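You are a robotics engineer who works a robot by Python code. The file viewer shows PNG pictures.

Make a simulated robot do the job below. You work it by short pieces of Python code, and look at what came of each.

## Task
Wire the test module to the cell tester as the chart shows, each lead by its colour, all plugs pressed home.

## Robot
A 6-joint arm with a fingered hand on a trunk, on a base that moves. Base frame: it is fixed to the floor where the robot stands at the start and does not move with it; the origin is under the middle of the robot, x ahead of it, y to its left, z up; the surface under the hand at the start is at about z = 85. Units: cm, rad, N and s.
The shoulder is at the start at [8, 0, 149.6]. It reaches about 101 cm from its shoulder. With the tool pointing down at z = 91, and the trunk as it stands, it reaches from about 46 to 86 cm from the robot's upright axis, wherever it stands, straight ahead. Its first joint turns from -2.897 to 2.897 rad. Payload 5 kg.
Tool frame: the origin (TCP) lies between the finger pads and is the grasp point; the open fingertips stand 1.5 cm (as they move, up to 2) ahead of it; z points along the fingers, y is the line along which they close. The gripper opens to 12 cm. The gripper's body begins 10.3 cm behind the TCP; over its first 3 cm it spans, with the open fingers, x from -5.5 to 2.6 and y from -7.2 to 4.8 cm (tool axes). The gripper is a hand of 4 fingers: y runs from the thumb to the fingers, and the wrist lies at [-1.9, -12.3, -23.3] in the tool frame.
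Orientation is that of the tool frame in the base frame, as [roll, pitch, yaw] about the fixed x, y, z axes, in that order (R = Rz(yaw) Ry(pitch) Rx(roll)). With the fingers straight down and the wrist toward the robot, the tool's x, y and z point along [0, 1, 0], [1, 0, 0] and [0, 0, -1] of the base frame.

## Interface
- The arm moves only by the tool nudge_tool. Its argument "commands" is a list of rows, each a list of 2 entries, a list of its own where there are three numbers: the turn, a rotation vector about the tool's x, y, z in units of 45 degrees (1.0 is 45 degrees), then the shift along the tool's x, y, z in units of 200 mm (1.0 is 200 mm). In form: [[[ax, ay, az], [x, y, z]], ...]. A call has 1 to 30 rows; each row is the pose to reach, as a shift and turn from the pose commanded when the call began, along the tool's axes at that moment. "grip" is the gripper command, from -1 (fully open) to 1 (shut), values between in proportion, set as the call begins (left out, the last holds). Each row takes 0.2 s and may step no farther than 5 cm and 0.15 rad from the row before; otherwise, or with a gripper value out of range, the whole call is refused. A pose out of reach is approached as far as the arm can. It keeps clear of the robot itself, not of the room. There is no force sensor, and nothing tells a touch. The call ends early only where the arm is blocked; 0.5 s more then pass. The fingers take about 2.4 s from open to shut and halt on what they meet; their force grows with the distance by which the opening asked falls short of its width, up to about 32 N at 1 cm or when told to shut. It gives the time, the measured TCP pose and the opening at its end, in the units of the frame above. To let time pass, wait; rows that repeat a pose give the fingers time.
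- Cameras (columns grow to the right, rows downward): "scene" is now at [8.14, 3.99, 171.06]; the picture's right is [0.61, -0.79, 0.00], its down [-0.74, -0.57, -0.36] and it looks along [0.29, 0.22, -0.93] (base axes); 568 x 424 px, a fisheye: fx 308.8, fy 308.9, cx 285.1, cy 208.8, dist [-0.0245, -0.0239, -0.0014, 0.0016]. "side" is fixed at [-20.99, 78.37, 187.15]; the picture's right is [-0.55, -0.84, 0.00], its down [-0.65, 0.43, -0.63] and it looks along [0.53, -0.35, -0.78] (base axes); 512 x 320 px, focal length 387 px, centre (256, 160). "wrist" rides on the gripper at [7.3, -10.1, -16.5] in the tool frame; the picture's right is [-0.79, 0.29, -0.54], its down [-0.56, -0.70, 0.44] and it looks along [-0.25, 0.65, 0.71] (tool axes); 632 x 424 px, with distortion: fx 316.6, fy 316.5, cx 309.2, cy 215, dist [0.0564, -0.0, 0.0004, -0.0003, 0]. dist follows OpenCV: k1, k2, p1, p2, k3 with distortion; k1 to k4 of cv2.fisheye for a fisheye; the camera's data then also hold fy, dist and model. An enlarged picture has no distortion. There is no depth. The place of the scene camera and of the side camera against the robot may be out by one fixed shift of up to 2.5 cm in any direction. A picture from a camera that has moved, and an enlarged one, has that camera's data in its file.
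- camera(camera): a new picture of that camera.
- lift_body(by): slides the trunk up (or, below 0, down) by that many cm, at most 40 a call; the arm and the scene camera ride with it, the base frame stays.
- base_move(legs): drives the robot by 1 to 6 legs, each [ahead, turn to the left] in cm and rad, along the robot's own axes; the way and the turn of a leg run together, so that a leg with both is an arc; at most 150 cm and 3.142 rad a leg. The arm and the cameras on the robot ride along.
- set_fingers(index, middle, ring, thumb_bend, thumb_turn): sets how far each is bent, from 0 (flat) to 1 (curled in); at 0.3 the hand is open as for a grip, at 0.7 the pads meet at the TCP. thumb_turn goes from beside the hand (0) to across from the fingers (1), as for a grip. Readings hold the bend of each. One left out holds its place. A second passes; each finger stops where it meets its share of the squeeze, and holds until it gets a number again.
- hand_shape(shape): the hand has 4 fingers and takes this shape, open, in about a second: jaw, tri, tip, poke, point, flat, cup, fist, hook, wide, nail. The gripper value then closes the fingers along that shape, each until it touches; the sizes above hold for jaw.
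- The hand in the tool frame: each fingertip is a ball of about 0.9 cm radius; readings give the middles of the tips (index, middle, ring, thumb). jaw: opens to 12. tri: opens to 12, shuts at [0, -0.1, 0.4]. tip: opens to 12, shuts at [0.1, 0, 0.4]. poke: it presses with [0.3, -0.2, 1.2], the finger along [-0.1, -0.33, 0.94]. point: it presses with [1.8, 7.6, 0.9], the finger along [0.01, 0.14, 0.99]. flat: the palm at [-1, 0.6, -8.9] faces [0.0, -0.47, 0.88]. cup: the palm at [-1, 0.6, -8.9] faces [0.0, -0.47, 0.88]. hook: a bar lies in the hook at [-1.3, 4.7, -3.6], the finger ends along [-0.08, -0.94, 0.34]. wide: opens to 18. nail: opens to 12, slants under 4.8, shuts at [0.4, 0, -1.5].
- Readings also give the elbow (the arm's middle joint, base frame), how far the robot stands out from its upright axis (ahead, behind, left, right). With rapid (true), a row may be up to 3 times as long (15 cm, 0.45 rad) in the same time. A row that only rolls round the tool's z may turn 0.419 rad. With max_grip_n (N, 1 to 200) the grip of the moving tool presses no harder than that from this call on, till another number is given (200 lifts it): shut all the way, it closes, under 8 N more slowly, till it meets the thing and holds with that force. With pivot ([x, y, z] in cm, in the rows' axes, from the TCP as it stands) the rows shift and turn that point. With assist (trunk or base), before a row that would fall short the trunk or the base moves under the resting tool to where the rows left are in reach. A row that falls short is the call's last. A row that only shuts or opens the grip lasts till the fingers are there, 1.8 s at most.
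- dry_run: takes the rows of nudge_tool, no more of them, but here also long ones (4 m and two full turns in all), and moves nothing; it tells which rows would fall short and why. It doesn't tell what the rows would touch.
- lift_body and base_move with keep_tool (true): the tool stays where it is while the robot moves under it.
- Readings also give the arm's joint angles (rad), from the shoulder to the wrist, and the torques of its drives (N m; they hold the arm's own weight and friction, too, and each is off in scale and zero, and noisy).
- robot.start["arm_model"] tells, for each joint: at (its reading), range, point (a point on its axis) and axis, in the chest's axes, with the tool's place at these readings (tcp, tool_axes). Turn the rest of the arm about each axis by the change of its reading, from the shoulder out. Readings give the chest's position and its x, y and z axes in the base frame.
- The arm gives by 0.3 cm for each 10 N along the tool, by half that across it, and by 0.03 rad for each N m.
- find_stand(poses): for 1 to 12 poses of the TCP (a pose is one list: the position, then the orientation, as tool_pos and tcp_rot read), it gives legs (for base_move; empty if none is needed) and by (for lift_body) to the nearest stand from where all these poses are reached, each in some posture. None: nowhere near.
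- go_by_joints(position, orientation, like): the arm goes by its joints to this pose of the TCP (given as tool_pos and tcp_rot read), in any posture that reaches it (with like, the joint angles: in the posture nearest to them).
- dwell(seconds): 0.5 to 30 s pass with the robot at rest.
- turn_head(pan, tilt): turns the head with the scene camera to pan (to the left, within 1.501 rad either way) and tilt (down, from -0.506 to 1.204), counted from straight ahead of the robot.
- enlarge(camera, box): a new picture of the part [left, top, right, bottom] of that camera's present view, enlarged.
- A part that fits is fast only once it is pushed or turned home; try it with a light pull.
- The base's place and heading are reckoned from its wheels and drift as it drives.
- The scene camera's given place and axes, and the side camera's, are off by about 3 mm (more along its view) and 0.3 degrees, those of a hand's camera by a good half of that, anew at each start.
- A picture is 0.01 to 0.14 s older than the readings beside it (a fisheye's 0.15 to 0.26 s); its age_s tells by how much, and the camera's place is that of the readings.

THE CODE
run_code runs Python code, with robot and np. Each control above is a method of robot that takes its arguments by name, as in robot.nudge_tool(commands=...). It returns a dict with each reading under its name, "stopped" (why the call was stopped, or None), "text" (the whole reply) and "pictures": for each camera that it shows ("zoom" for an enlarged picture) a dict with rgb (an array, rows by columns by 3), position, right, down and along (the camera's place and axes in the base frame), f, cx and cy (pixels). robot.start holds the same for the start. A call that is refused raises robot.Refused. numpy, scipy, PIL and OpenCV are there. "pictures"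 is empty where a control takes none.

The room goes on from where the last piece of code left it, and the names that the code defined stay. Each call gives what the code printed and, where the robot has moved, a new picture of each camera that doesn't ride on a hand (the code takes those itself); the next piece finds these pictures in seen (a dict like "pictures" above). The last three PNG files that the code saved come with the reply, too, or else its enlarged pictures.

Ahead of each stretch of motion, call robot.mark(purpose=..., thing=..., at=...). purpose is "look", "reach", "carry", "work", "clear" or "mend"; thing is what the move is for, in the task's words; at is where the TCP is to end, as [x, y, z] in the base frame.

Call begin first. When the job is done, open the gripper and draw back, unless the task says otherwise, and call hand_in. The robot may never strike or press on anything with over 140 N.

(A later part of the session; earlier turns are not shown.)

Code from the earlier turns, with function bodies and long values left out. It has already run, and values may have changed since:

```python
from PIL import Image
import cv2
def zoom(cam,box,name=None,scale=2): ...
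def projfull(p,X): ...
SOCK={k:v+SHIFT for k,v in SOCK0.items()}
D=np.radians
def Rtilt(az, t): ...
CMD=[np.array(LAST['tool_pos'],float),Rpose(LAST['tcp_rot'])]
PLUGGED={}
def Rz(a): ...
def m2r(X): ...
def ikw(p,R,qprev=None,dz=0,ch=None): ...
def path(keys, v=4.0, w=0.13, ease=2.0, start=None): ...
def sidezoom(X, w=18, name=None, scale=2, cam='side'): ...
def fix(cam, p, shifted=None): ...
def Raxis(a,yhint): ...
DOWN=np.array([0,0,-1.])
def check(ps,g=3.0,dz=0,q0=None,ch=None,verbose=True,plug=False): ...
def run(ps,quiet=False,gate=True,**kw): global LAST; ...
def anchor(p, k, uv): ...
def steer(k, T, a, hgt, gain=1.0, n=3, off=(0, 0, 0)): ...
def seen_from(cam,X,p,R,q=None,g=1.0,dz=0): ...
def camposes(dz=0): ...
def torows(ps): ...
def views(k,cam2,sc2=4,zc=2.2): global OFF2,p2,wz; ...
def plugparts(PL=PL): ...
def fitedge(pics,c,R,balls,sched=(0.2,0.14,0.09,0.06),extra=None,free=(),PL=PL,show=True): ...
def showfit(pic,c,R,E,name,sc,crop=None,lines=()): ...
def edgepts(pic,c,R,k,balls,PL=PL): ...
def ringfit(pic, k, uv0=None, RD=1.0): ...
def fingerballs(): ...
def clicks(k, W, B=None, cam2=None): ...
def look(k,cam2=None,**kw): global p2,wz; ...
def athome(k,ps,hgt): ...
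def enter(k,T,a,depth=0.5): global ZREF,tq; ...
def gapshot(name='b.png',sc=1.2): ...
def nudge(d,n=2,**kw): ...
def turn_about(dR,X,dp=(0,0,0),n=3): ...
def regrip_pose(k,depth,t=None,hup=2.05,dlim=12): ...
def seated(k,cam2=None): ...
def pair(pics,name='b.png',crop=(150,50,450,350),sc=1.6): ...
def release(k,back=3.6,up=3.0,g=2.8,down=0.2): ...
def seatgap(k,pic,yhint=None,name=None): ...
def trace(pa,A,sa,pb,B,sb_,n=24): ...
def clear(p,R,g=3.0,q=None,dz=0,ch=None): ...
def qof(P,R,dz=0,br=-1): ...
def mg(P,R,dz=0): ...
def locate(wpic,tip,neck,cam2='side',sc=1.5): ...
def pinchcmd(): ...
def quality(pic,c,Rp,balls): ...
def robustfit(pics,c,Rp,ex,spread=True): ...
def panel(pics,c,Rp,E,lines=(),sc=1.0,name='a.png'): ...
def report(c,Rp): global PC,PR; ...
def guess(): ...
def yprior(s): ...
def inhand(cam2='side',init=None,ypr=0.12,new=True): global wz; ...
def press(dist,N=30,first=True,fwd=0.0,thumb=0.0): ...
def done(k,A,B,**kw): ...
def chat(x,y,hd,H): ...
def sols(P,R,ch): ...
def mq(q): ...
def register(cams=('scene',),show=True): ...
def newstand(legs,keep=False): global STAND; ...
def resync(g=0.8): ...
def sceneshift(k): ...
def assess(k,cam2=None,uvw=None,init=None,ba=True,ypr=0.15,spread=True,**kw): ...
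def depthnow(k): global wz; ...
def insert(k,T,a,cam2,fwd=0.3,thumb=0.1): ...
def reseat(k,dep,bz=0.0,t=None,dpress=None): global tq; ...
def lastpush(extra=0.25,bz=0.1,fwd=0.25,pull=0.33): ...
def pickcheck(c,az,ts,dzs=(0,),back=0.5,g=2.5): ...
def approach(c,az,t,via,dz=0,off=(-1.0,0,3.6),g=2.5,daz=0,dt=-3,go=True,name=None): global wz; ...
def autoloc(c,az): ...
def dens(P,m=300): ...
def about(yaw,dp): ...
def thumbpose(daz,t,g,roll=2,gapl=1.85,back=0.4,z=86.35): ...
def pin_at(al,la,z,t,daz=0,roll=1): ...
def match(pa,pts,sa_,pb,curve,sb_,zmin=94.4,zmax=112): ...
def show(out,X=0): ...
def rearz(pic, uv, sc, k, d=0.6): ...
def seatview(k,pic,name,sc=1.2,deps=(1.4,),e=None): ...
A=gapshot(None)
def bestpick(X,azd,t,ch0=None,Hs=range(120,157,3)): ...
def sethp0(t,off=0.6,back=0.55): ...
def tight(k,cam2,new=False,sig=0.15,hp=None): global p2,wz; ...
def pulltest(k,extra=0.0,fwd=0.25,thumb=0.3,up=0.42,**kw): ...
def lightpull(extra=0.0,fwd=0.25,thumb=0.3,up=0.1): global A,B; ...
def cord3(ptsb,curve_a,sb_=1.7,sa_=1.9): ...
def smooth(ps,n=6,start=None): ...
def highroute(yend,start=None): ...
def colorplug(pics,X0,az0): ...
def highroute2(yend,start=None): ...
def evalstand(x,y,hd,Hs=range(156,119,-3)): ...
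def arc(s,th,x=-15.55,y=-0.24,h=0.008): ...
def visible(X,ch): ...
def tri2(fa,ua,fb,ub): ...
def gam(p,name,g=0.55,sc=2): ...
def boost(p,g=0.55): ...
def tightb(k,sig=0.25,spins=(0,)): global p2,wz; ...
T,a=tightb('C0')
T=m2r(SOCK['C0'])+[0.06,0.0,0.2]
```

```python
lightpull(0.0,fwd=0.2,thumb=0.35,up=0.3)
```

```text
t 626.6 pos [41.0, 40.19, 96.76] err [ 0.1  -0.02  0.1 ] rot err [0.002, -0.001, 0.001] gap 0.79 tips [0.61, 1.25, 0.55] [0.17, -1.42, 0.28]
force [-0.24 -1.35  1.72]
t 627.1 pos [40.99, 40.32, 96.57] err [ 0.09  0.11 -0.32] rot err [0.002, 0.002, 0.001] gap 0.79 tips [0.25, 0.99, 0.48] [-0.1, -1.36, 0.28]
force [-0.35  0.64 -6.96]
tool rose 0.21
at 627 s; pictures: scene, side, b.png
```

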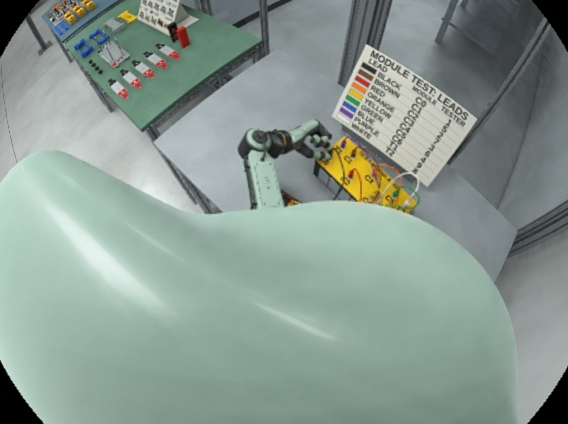

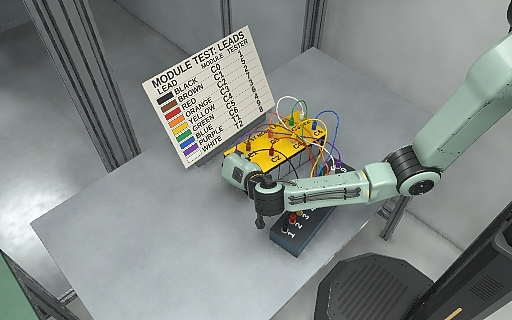

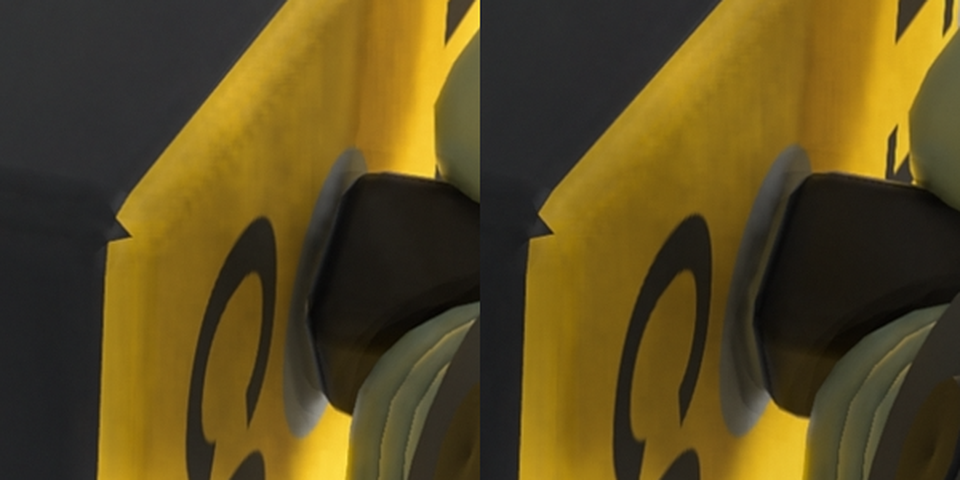

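```python
fw=CMD[1][:,2].copy();fw[2]=0;fw/=np.linalg.norm(fw);th=np.array([fw[1],-fw[0],0])
nudge(np.array([0,0,-1.25])+0.15*fw+0.3*th,3);B=gapshot(None)
done('C0',A,B,down=-0.7)
_=sidezoom(m2r(SOCK['C0']+[-4,-2,2]),60,'c.png',cam='scene')
```

```text
t 628.2 pos [40.79, 40.25, 96.35] err [0.03 0.34 0.71] rot err [0.009, -0.007, 0.004] gap 0.77 tips [0.19, 1.24, 0.5] [-0.19, -1.22, 0.17]
force [ 2.96  1.63 12.22]
t 629.8 pos [38.37, 42.68, 99.39] err [-0.2  -0.08  0.05] rot err [0.0, 0.001, 0.001] gap 3.0 tips [0.04, 2.41, 0.56] [-0.02, -2.39, 0.25]
C0 gap 0.043 good pts 80 ring score 22 tilt [-0.3  1.8]
at 630 s; pictures: scene, side, a.png, c.png
```

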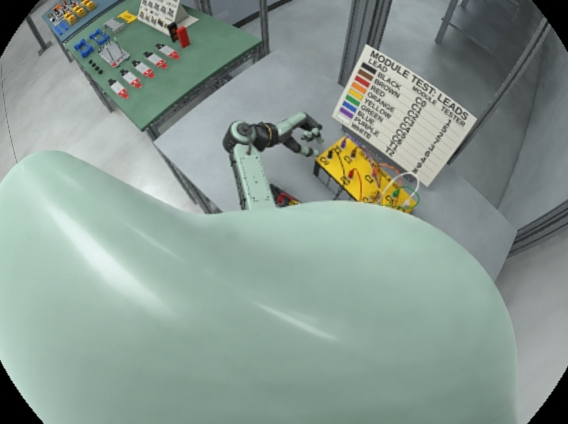

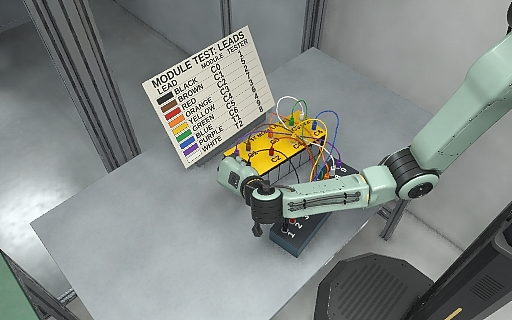

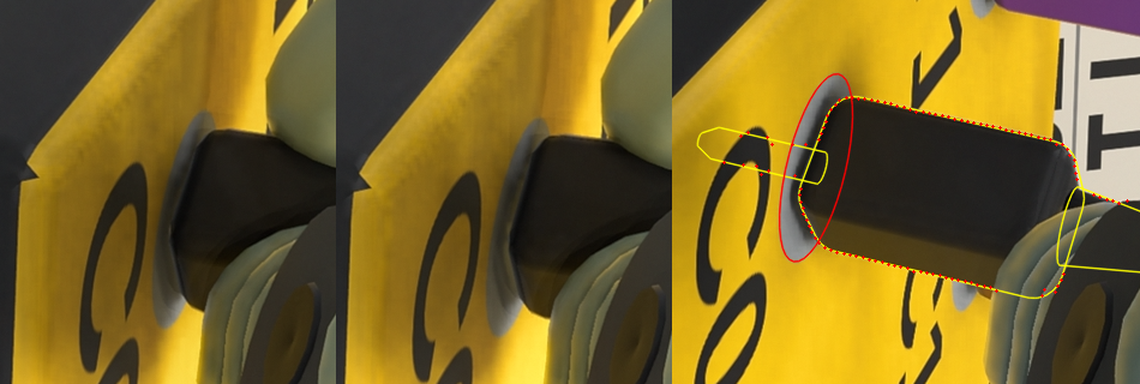

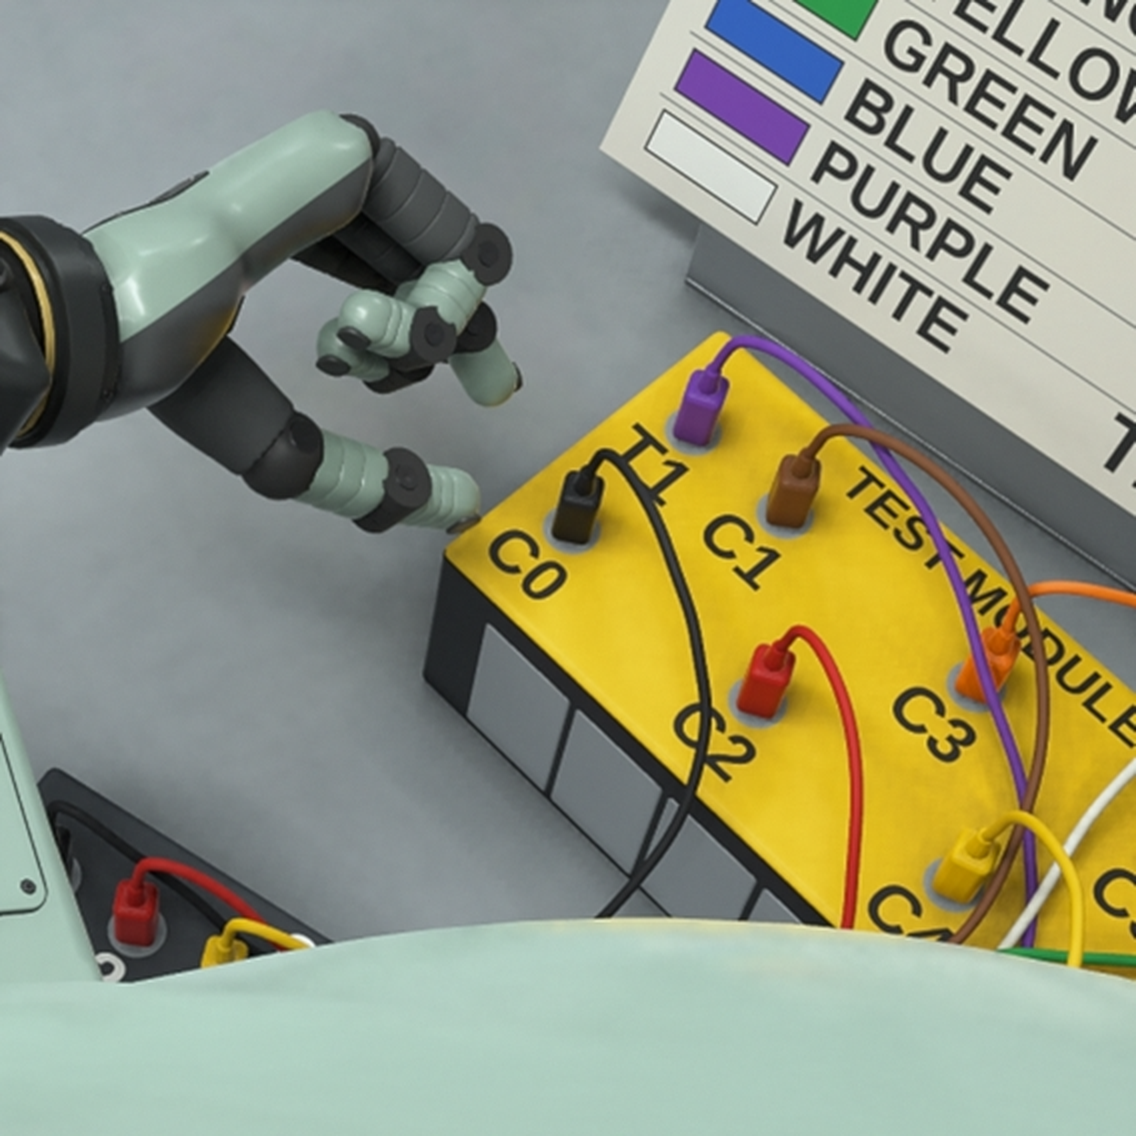

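```python
resync();cs,cn=camposes()
for P_,aa,tt in [((16,62,106),135,-45),((14,66,108),140,-40),((12,68,110),145,-40),((14,64,110),135,-30),((18,66,108),140,-45)]:
    R=Rtilt(D(aa),D(tt));P_=np.array(P_,float);q=ikw(P_,R)
    print(P_,aa,tt,'m %.2f'%mq(q),min((round(seen_from(cs,m2r(SOCK[k])+[0,0,1],P_,R,q,g=10),1),k) for k in PLUGGED),{k:round(float(v[0]),1) for k,v in clear(P_,R,12,q).items()})
print(sorted(PLUGGED.items()))
```

```text
[ 16.  62. 106.] 135 -45 m 0.31 (2.7, '1') {'module': 30.8, 'tester': 20.5, 'chart': 39.2, 'table': 19.8, 'plugs': 19.5, 'cord': 28.6}
[ 14.  66. 108.] 140 -40 m 0.35 (2.3, '1') {'module': 34.9, 'tester': 24.7, 'chart': 43.6, 'table': 21.8, 'plugs': 23.9, 'cord': 29.9}
[ 12.  68. 110.] 145 -40 m 0.33 (3.1, '1') {'module': 37.7, 'tester': 27.6, 'chart': 47.4, 'table': 23.8, 'plugs': 26.8, 'cord': 31.1}
[ 14.  64. 110.] 135 -30 m 0.27 (-0.7, '1') {'module': 35.0, 'tester': 25.1, 'chart': 43.3, 'table': 23.8, 'plugs': 24.1, 'cord': 27.8}
[ 18.  66. 108.] 140 -45 m 0.40 (0.4, '1') {'module': 32.0, 'tester': 23.8, 'chart': 40.3, 'table': 21.8, 'plugs': 22.7, 'cord': 29.6}
[('1', 'black'), ('2', 'red'), ('3', 'yellow'), ('4', 'blue'), ('5', 'brown'), ('6', 'green'), ('7', 'orange'), ('8', 'white'), ('9', 'purple'), ('C0', 'black'), ('C1', 'brown'), ('C2', 'red'), ('C3', 'orange'), ('C4', 'yellow'), ('C5', 'green'), ('C6', 'blue'), ('T1', 'purple'), ('T2', 'white')]
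at 630 s; pictures: none, as the robot has not moved
```

```python
Pend=np.array([14,66,108.])
ps=path([(np.array([32.5,49.5,103.5]),Rtilt(D(129),D(-50))),(Pend,Rtilt(D(142),D(-43)))],v=4.0);m,q=check(ps,12.0)
robot.mark(purpose='clear',thing='wired test module and cell tester',at=Pend.tolist())
run(ps,grip=-1)
_=sidezoom(SOCK['5']+[0,0,2],52,'a.png',cam='side');_=sidezoom(SOCK['C3']+[-3,0,2],58,'b.png',cam='side');_=sidezoom(np.array([58,33,100.]),62,'c.png',cam='scene')
```

```text
11 rows; margin (0.36, 5.0, 6.0) elbow x 11.3 max dq 0.06 q end [-1.44  0.6   0.    1.18 -0.95 -1.63  0.37] {}
t 632.4 pos [14.33, 66.13, 107.97] err [ 0.33  0.13 -0.03] rot err [-0.002, -0.007, 0.002] gap 10.8 tips [-0.09, 6.8, 0.35] [-0.03, -6.98, 0.21]
at 634 s; pictures: scene, side, a.png, b.png, c.png
```

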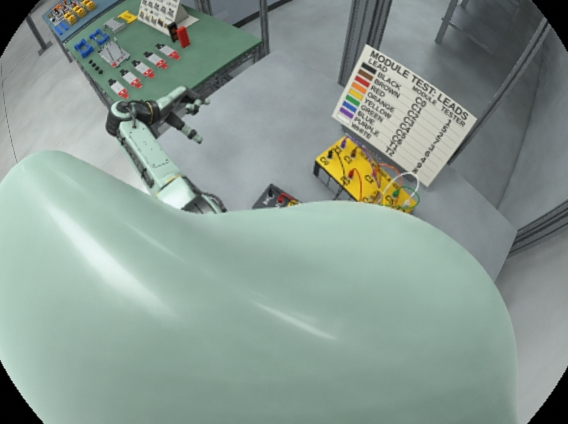

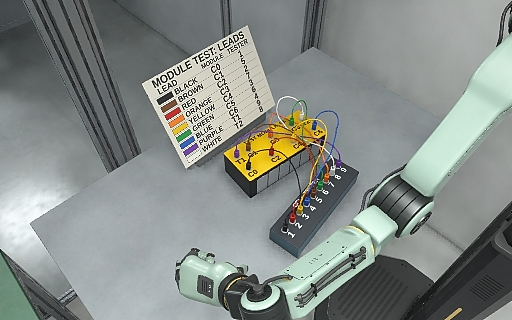

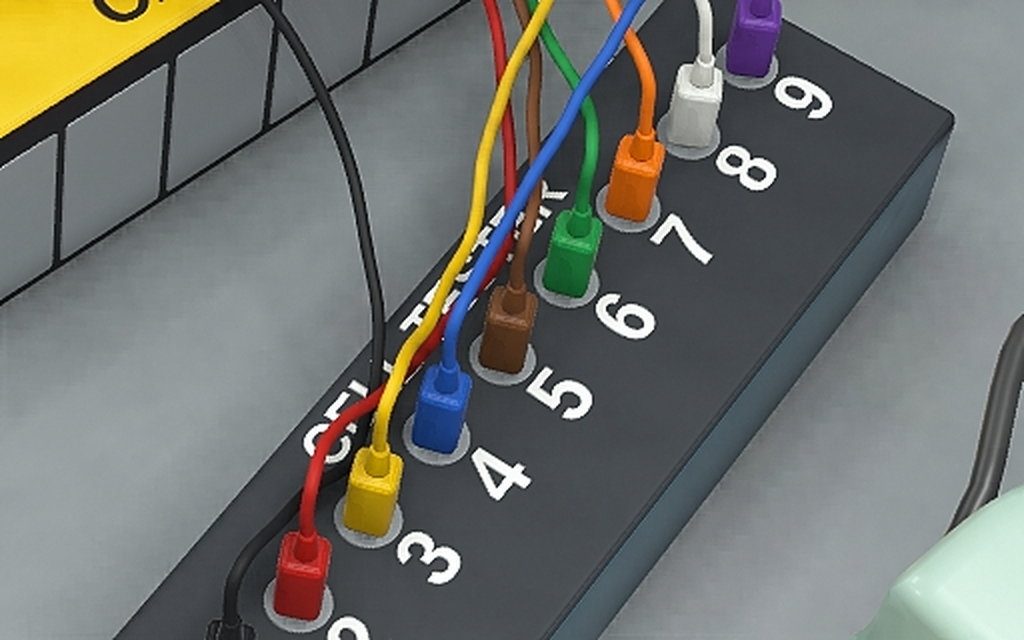

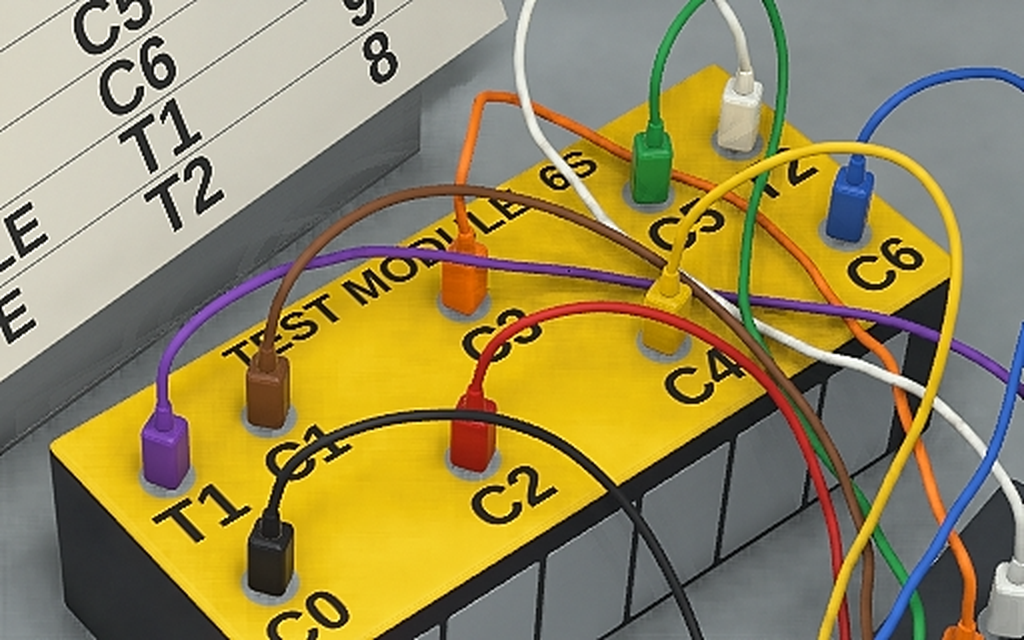

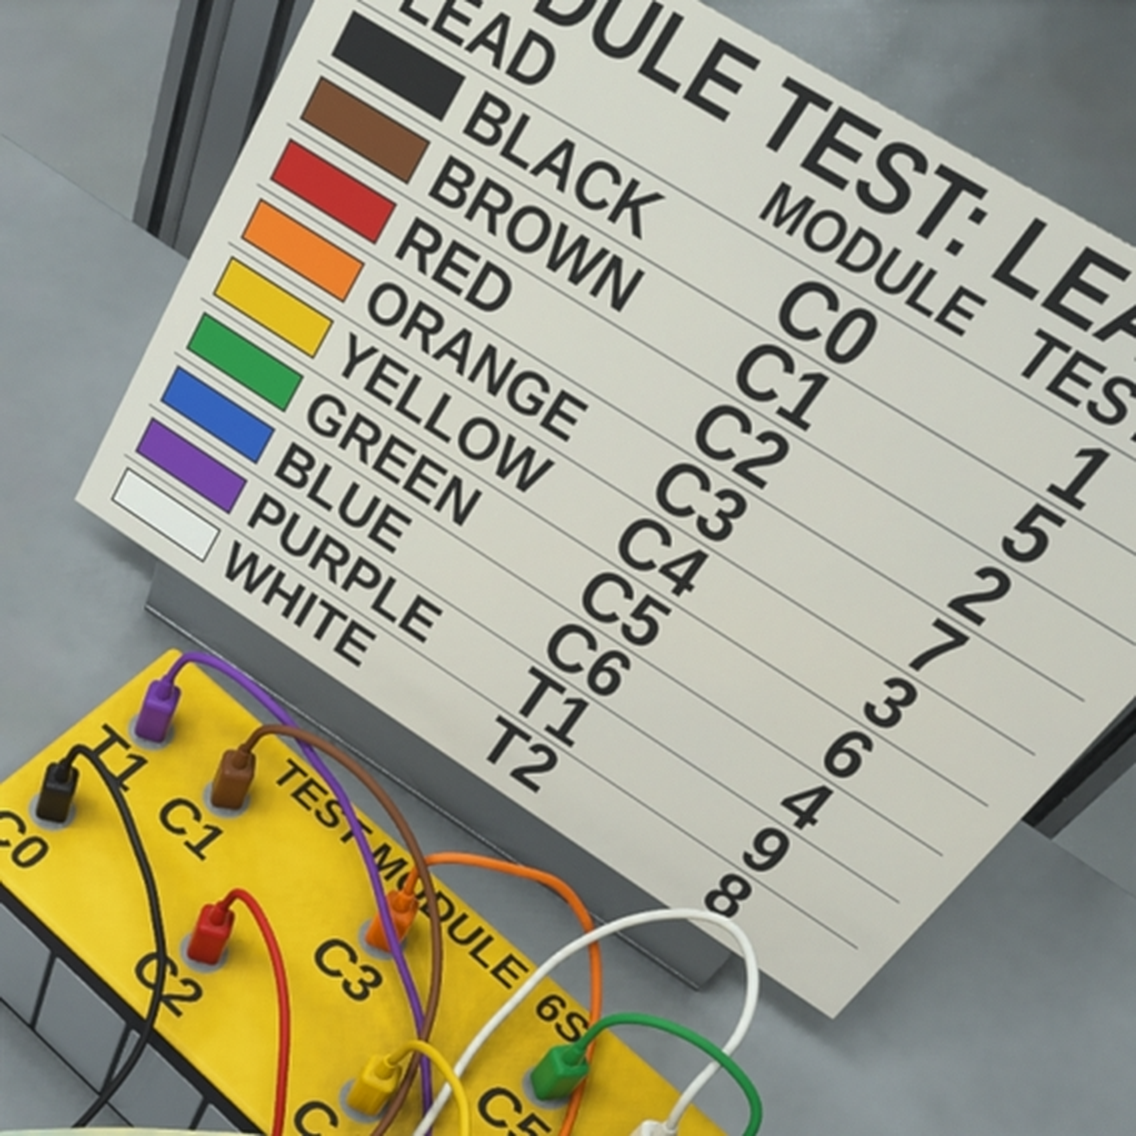

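```python
tiles=[];out={}
for k in ['1','2','3','4','5','6','7','8','9','C0','C1','C2','C3','C4','C5','C6','T1','T2']:
    p=sidezoom(SOCK[k]+[0,0,1.5],42,cam='side');w=fix('side',p);X=m2r(SOCK[k]);wb=boost(w,0.6) if PLUGGED[k] in('black','brown') else w;best=None
    for sp in (0,15,30,45,60,75):
      for h0 in (1.43,1.7):
        c,Rp,_,E=fitedge([wb],X+[0,0,h0],Rz(D(sp))@Raxis(DOWN,np.array([0,1.,0])),None,(0.15,0.1,0.06),extra=lambda c,R:list((c+1.4*R[:,0]-X)[:2]/0.01)+list(R[:2,0]/0.015),show=False)
        q=quality(wb,c,Rp,None)
        if best is None or q>best[0]: best=(q,c,Rp)
    q,c,Rp=best;out[k]=(round(float((c+1.4*Rp[:,0]-X)[2]),2),int(q))
    u,v=projfull(w,X+[0,0,1.5]).astype(int);im=np.asarray(wb['rgb'])[v-42:v+42,u-28:u+28];tiles.append(np.asarray(Image.fromarray(im).resize((168,252),Image.LANCZOS)))
print(out)
Image.fromarray(np.vstack([np.hstack(tiles[:9]),np.hstack(tiles[9:])])).save('a.png')
Image.fromarray(np.hstack([robot.start['pictures']['side']['rgb'],robot.camera(camera='side')['pictures']['side']['rgb']])).resize((1536,480),Image.LANCZOS).save('b.png')
```

```text
{'1': (0.05, 82), '2': (0.0, 102), '3': (0.01, 103), '4': (0.04, 96), '5': (0.05, 93), '6': (0.0, 95), '7': (0.06, 98), '8': (0.11, 93), '9': (0.08, 95), 'C0': (0.05, 88), 'C1': (0.07, 90), 'C2': (0.08, 87), 'C3': (0.14, 85), 'C4': (0.11, 81), 'C5': (0.08, 90), 'C6': (0.12, 94), 'T1': (0.06, 97), 'T2': (0.13, 89)}
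at 672 s; pictures: a.png, b.png
```

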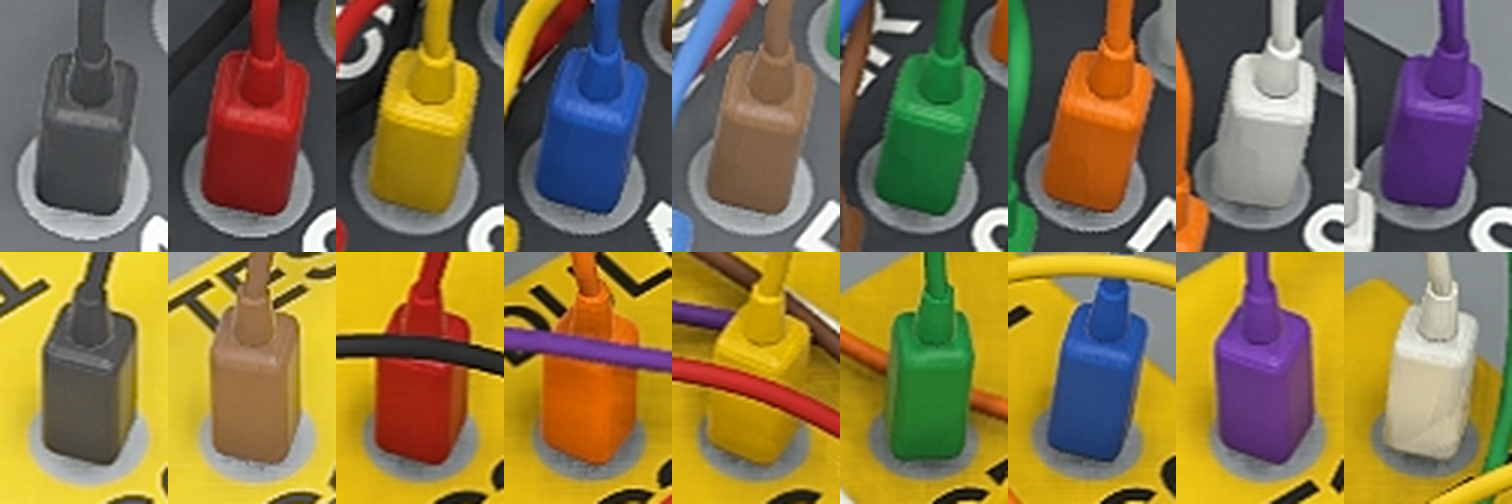

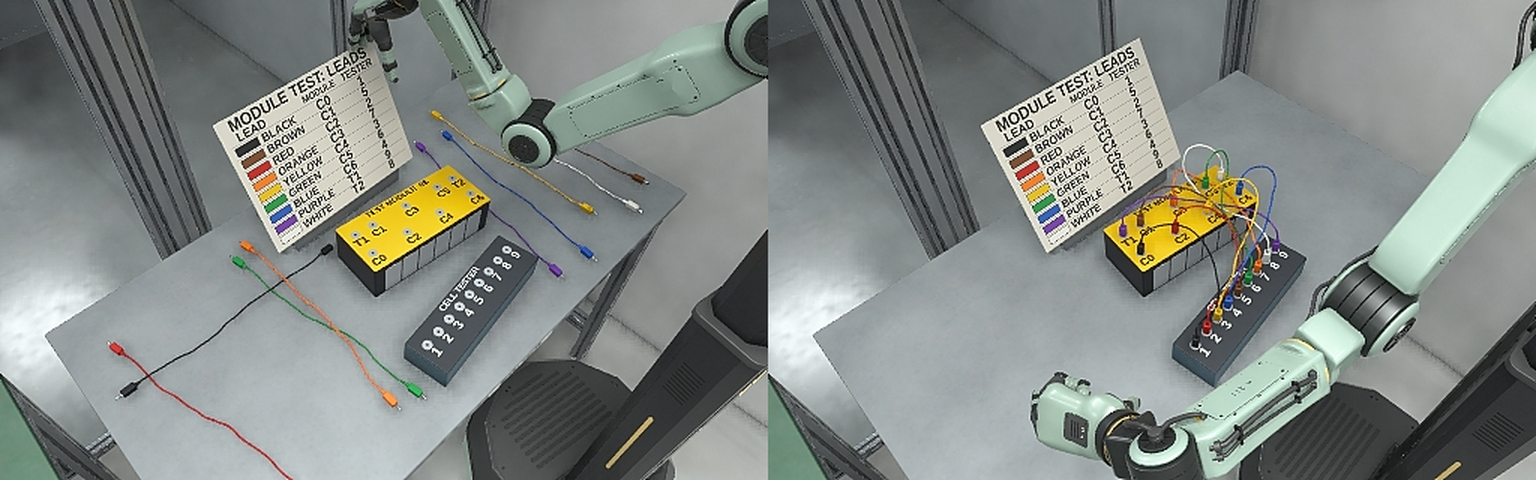

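```python
ims=[]
for k in ['C0','C2','C4','C3','C5','C6','T2','8','9']:
    print('side ',end='');seatgap(k,sidezoom(SOCK[k]+[0,0,1.5],42,cam='side')) if False else None
    w=fix('side',sidezoom(SOCK[k]+[0,0,1.5],42,cam='side'));uv,s=ringfit(w,k);w,e=anchor(w,k,uv);X=m2r(SOCK[k]);best=None
    for sp in (0,15,30,45,60,75):
        c,Rp,_,E=fitedge([w],X+[0,0,1.45],Rz(D(sp))@Raxis(DOWN,np.array([0,1.,0])),None,(0.15,0.1,0.06),extra=lambda c,R:list((c+1.4*R[:,0]-X)[:2]/0.01)+list(R[:2,0]/0.015),show=False);q=quality(w,c,Rp,None)
        if best is None or q>best[0]: best=(q,c,Rp)
    q,c,Rp=best;print(k,'gap %.2f'%(c+1.4*Rp[:,0]-X)[2],'ring %.0f'%s,e)
z_=sidezoom(m2r(SOCK['C3']+[-3,-4,1]),53,None,cam='wrist');gam(z_,'a.png',0.9)
```

```text
side C0 gap 0.08 ring 21 [0.02 0.01 0.01]
side C2 gap 0.10 ring 21 [0.01 0.   0.01]
side C4 gap 0.12 ring 20 [ 0.01 -0.    0.  ]
side C3 gap 0.11 ring 19 [ 0.01  0.02 -0.01]
side C5 gap 0.07 ring 22 [0.02 0.02 0.  ]
side C6 gap 0.12 ring 23 [0.02 0.01 0.01]
side T2 gap 0.14 ring 24 [0.01 0.01 0.  ]
side 8 gap 0.09 ring 21 [0.02 0.02 0.  ]
side 9 gap 0.08 ring 16 [0.02 0.01 0.  ]
at 692 s; pictures: a.png
```

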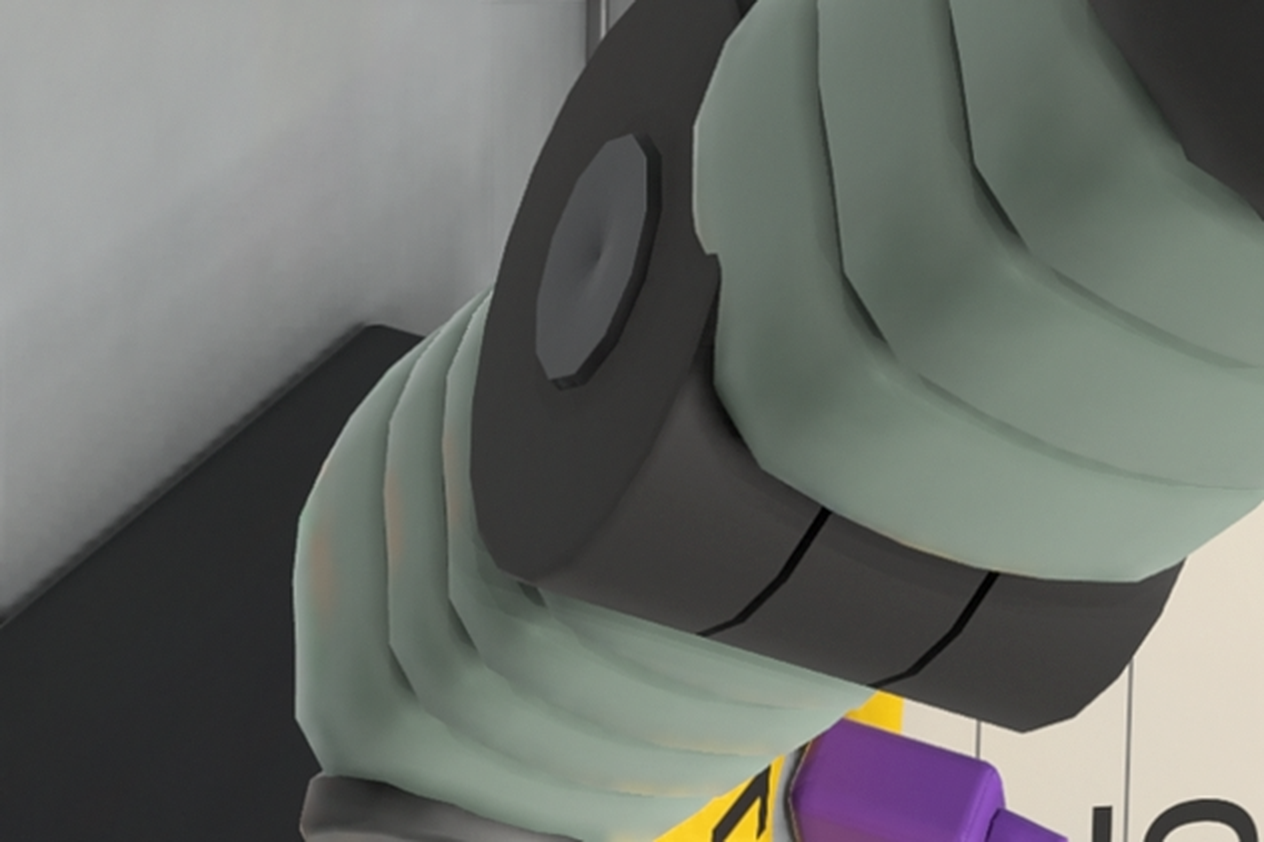

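```python
import time
box=[215,85,365,260]
def avg(n=3): return np.mean([np.asarray(zoom('side',box)['rgb']).astype(np.float32) for _ in range(n)],0)
I1=avg();time.sleep(3);I2=avg()
d=cv2.GaussianBlur(np.abs(I1-I2).max(2),(0,0),1.0);print(d.max(),(d>20).sum())
Image.fromarray(np.hstack([I2,np.repeat(np.clip(d*6,0,255)[...,None],3,2)]).astype(np.uint8)).resize((I2.shape[1]*4,I2.shape[0]*2),Image.LANCZOS).save('a.png')
```

```text
4.7255173 0
at 697 s; pictures: none, as the robot has not moved
```

Request:
hand_in()

```text
Handed in.
```

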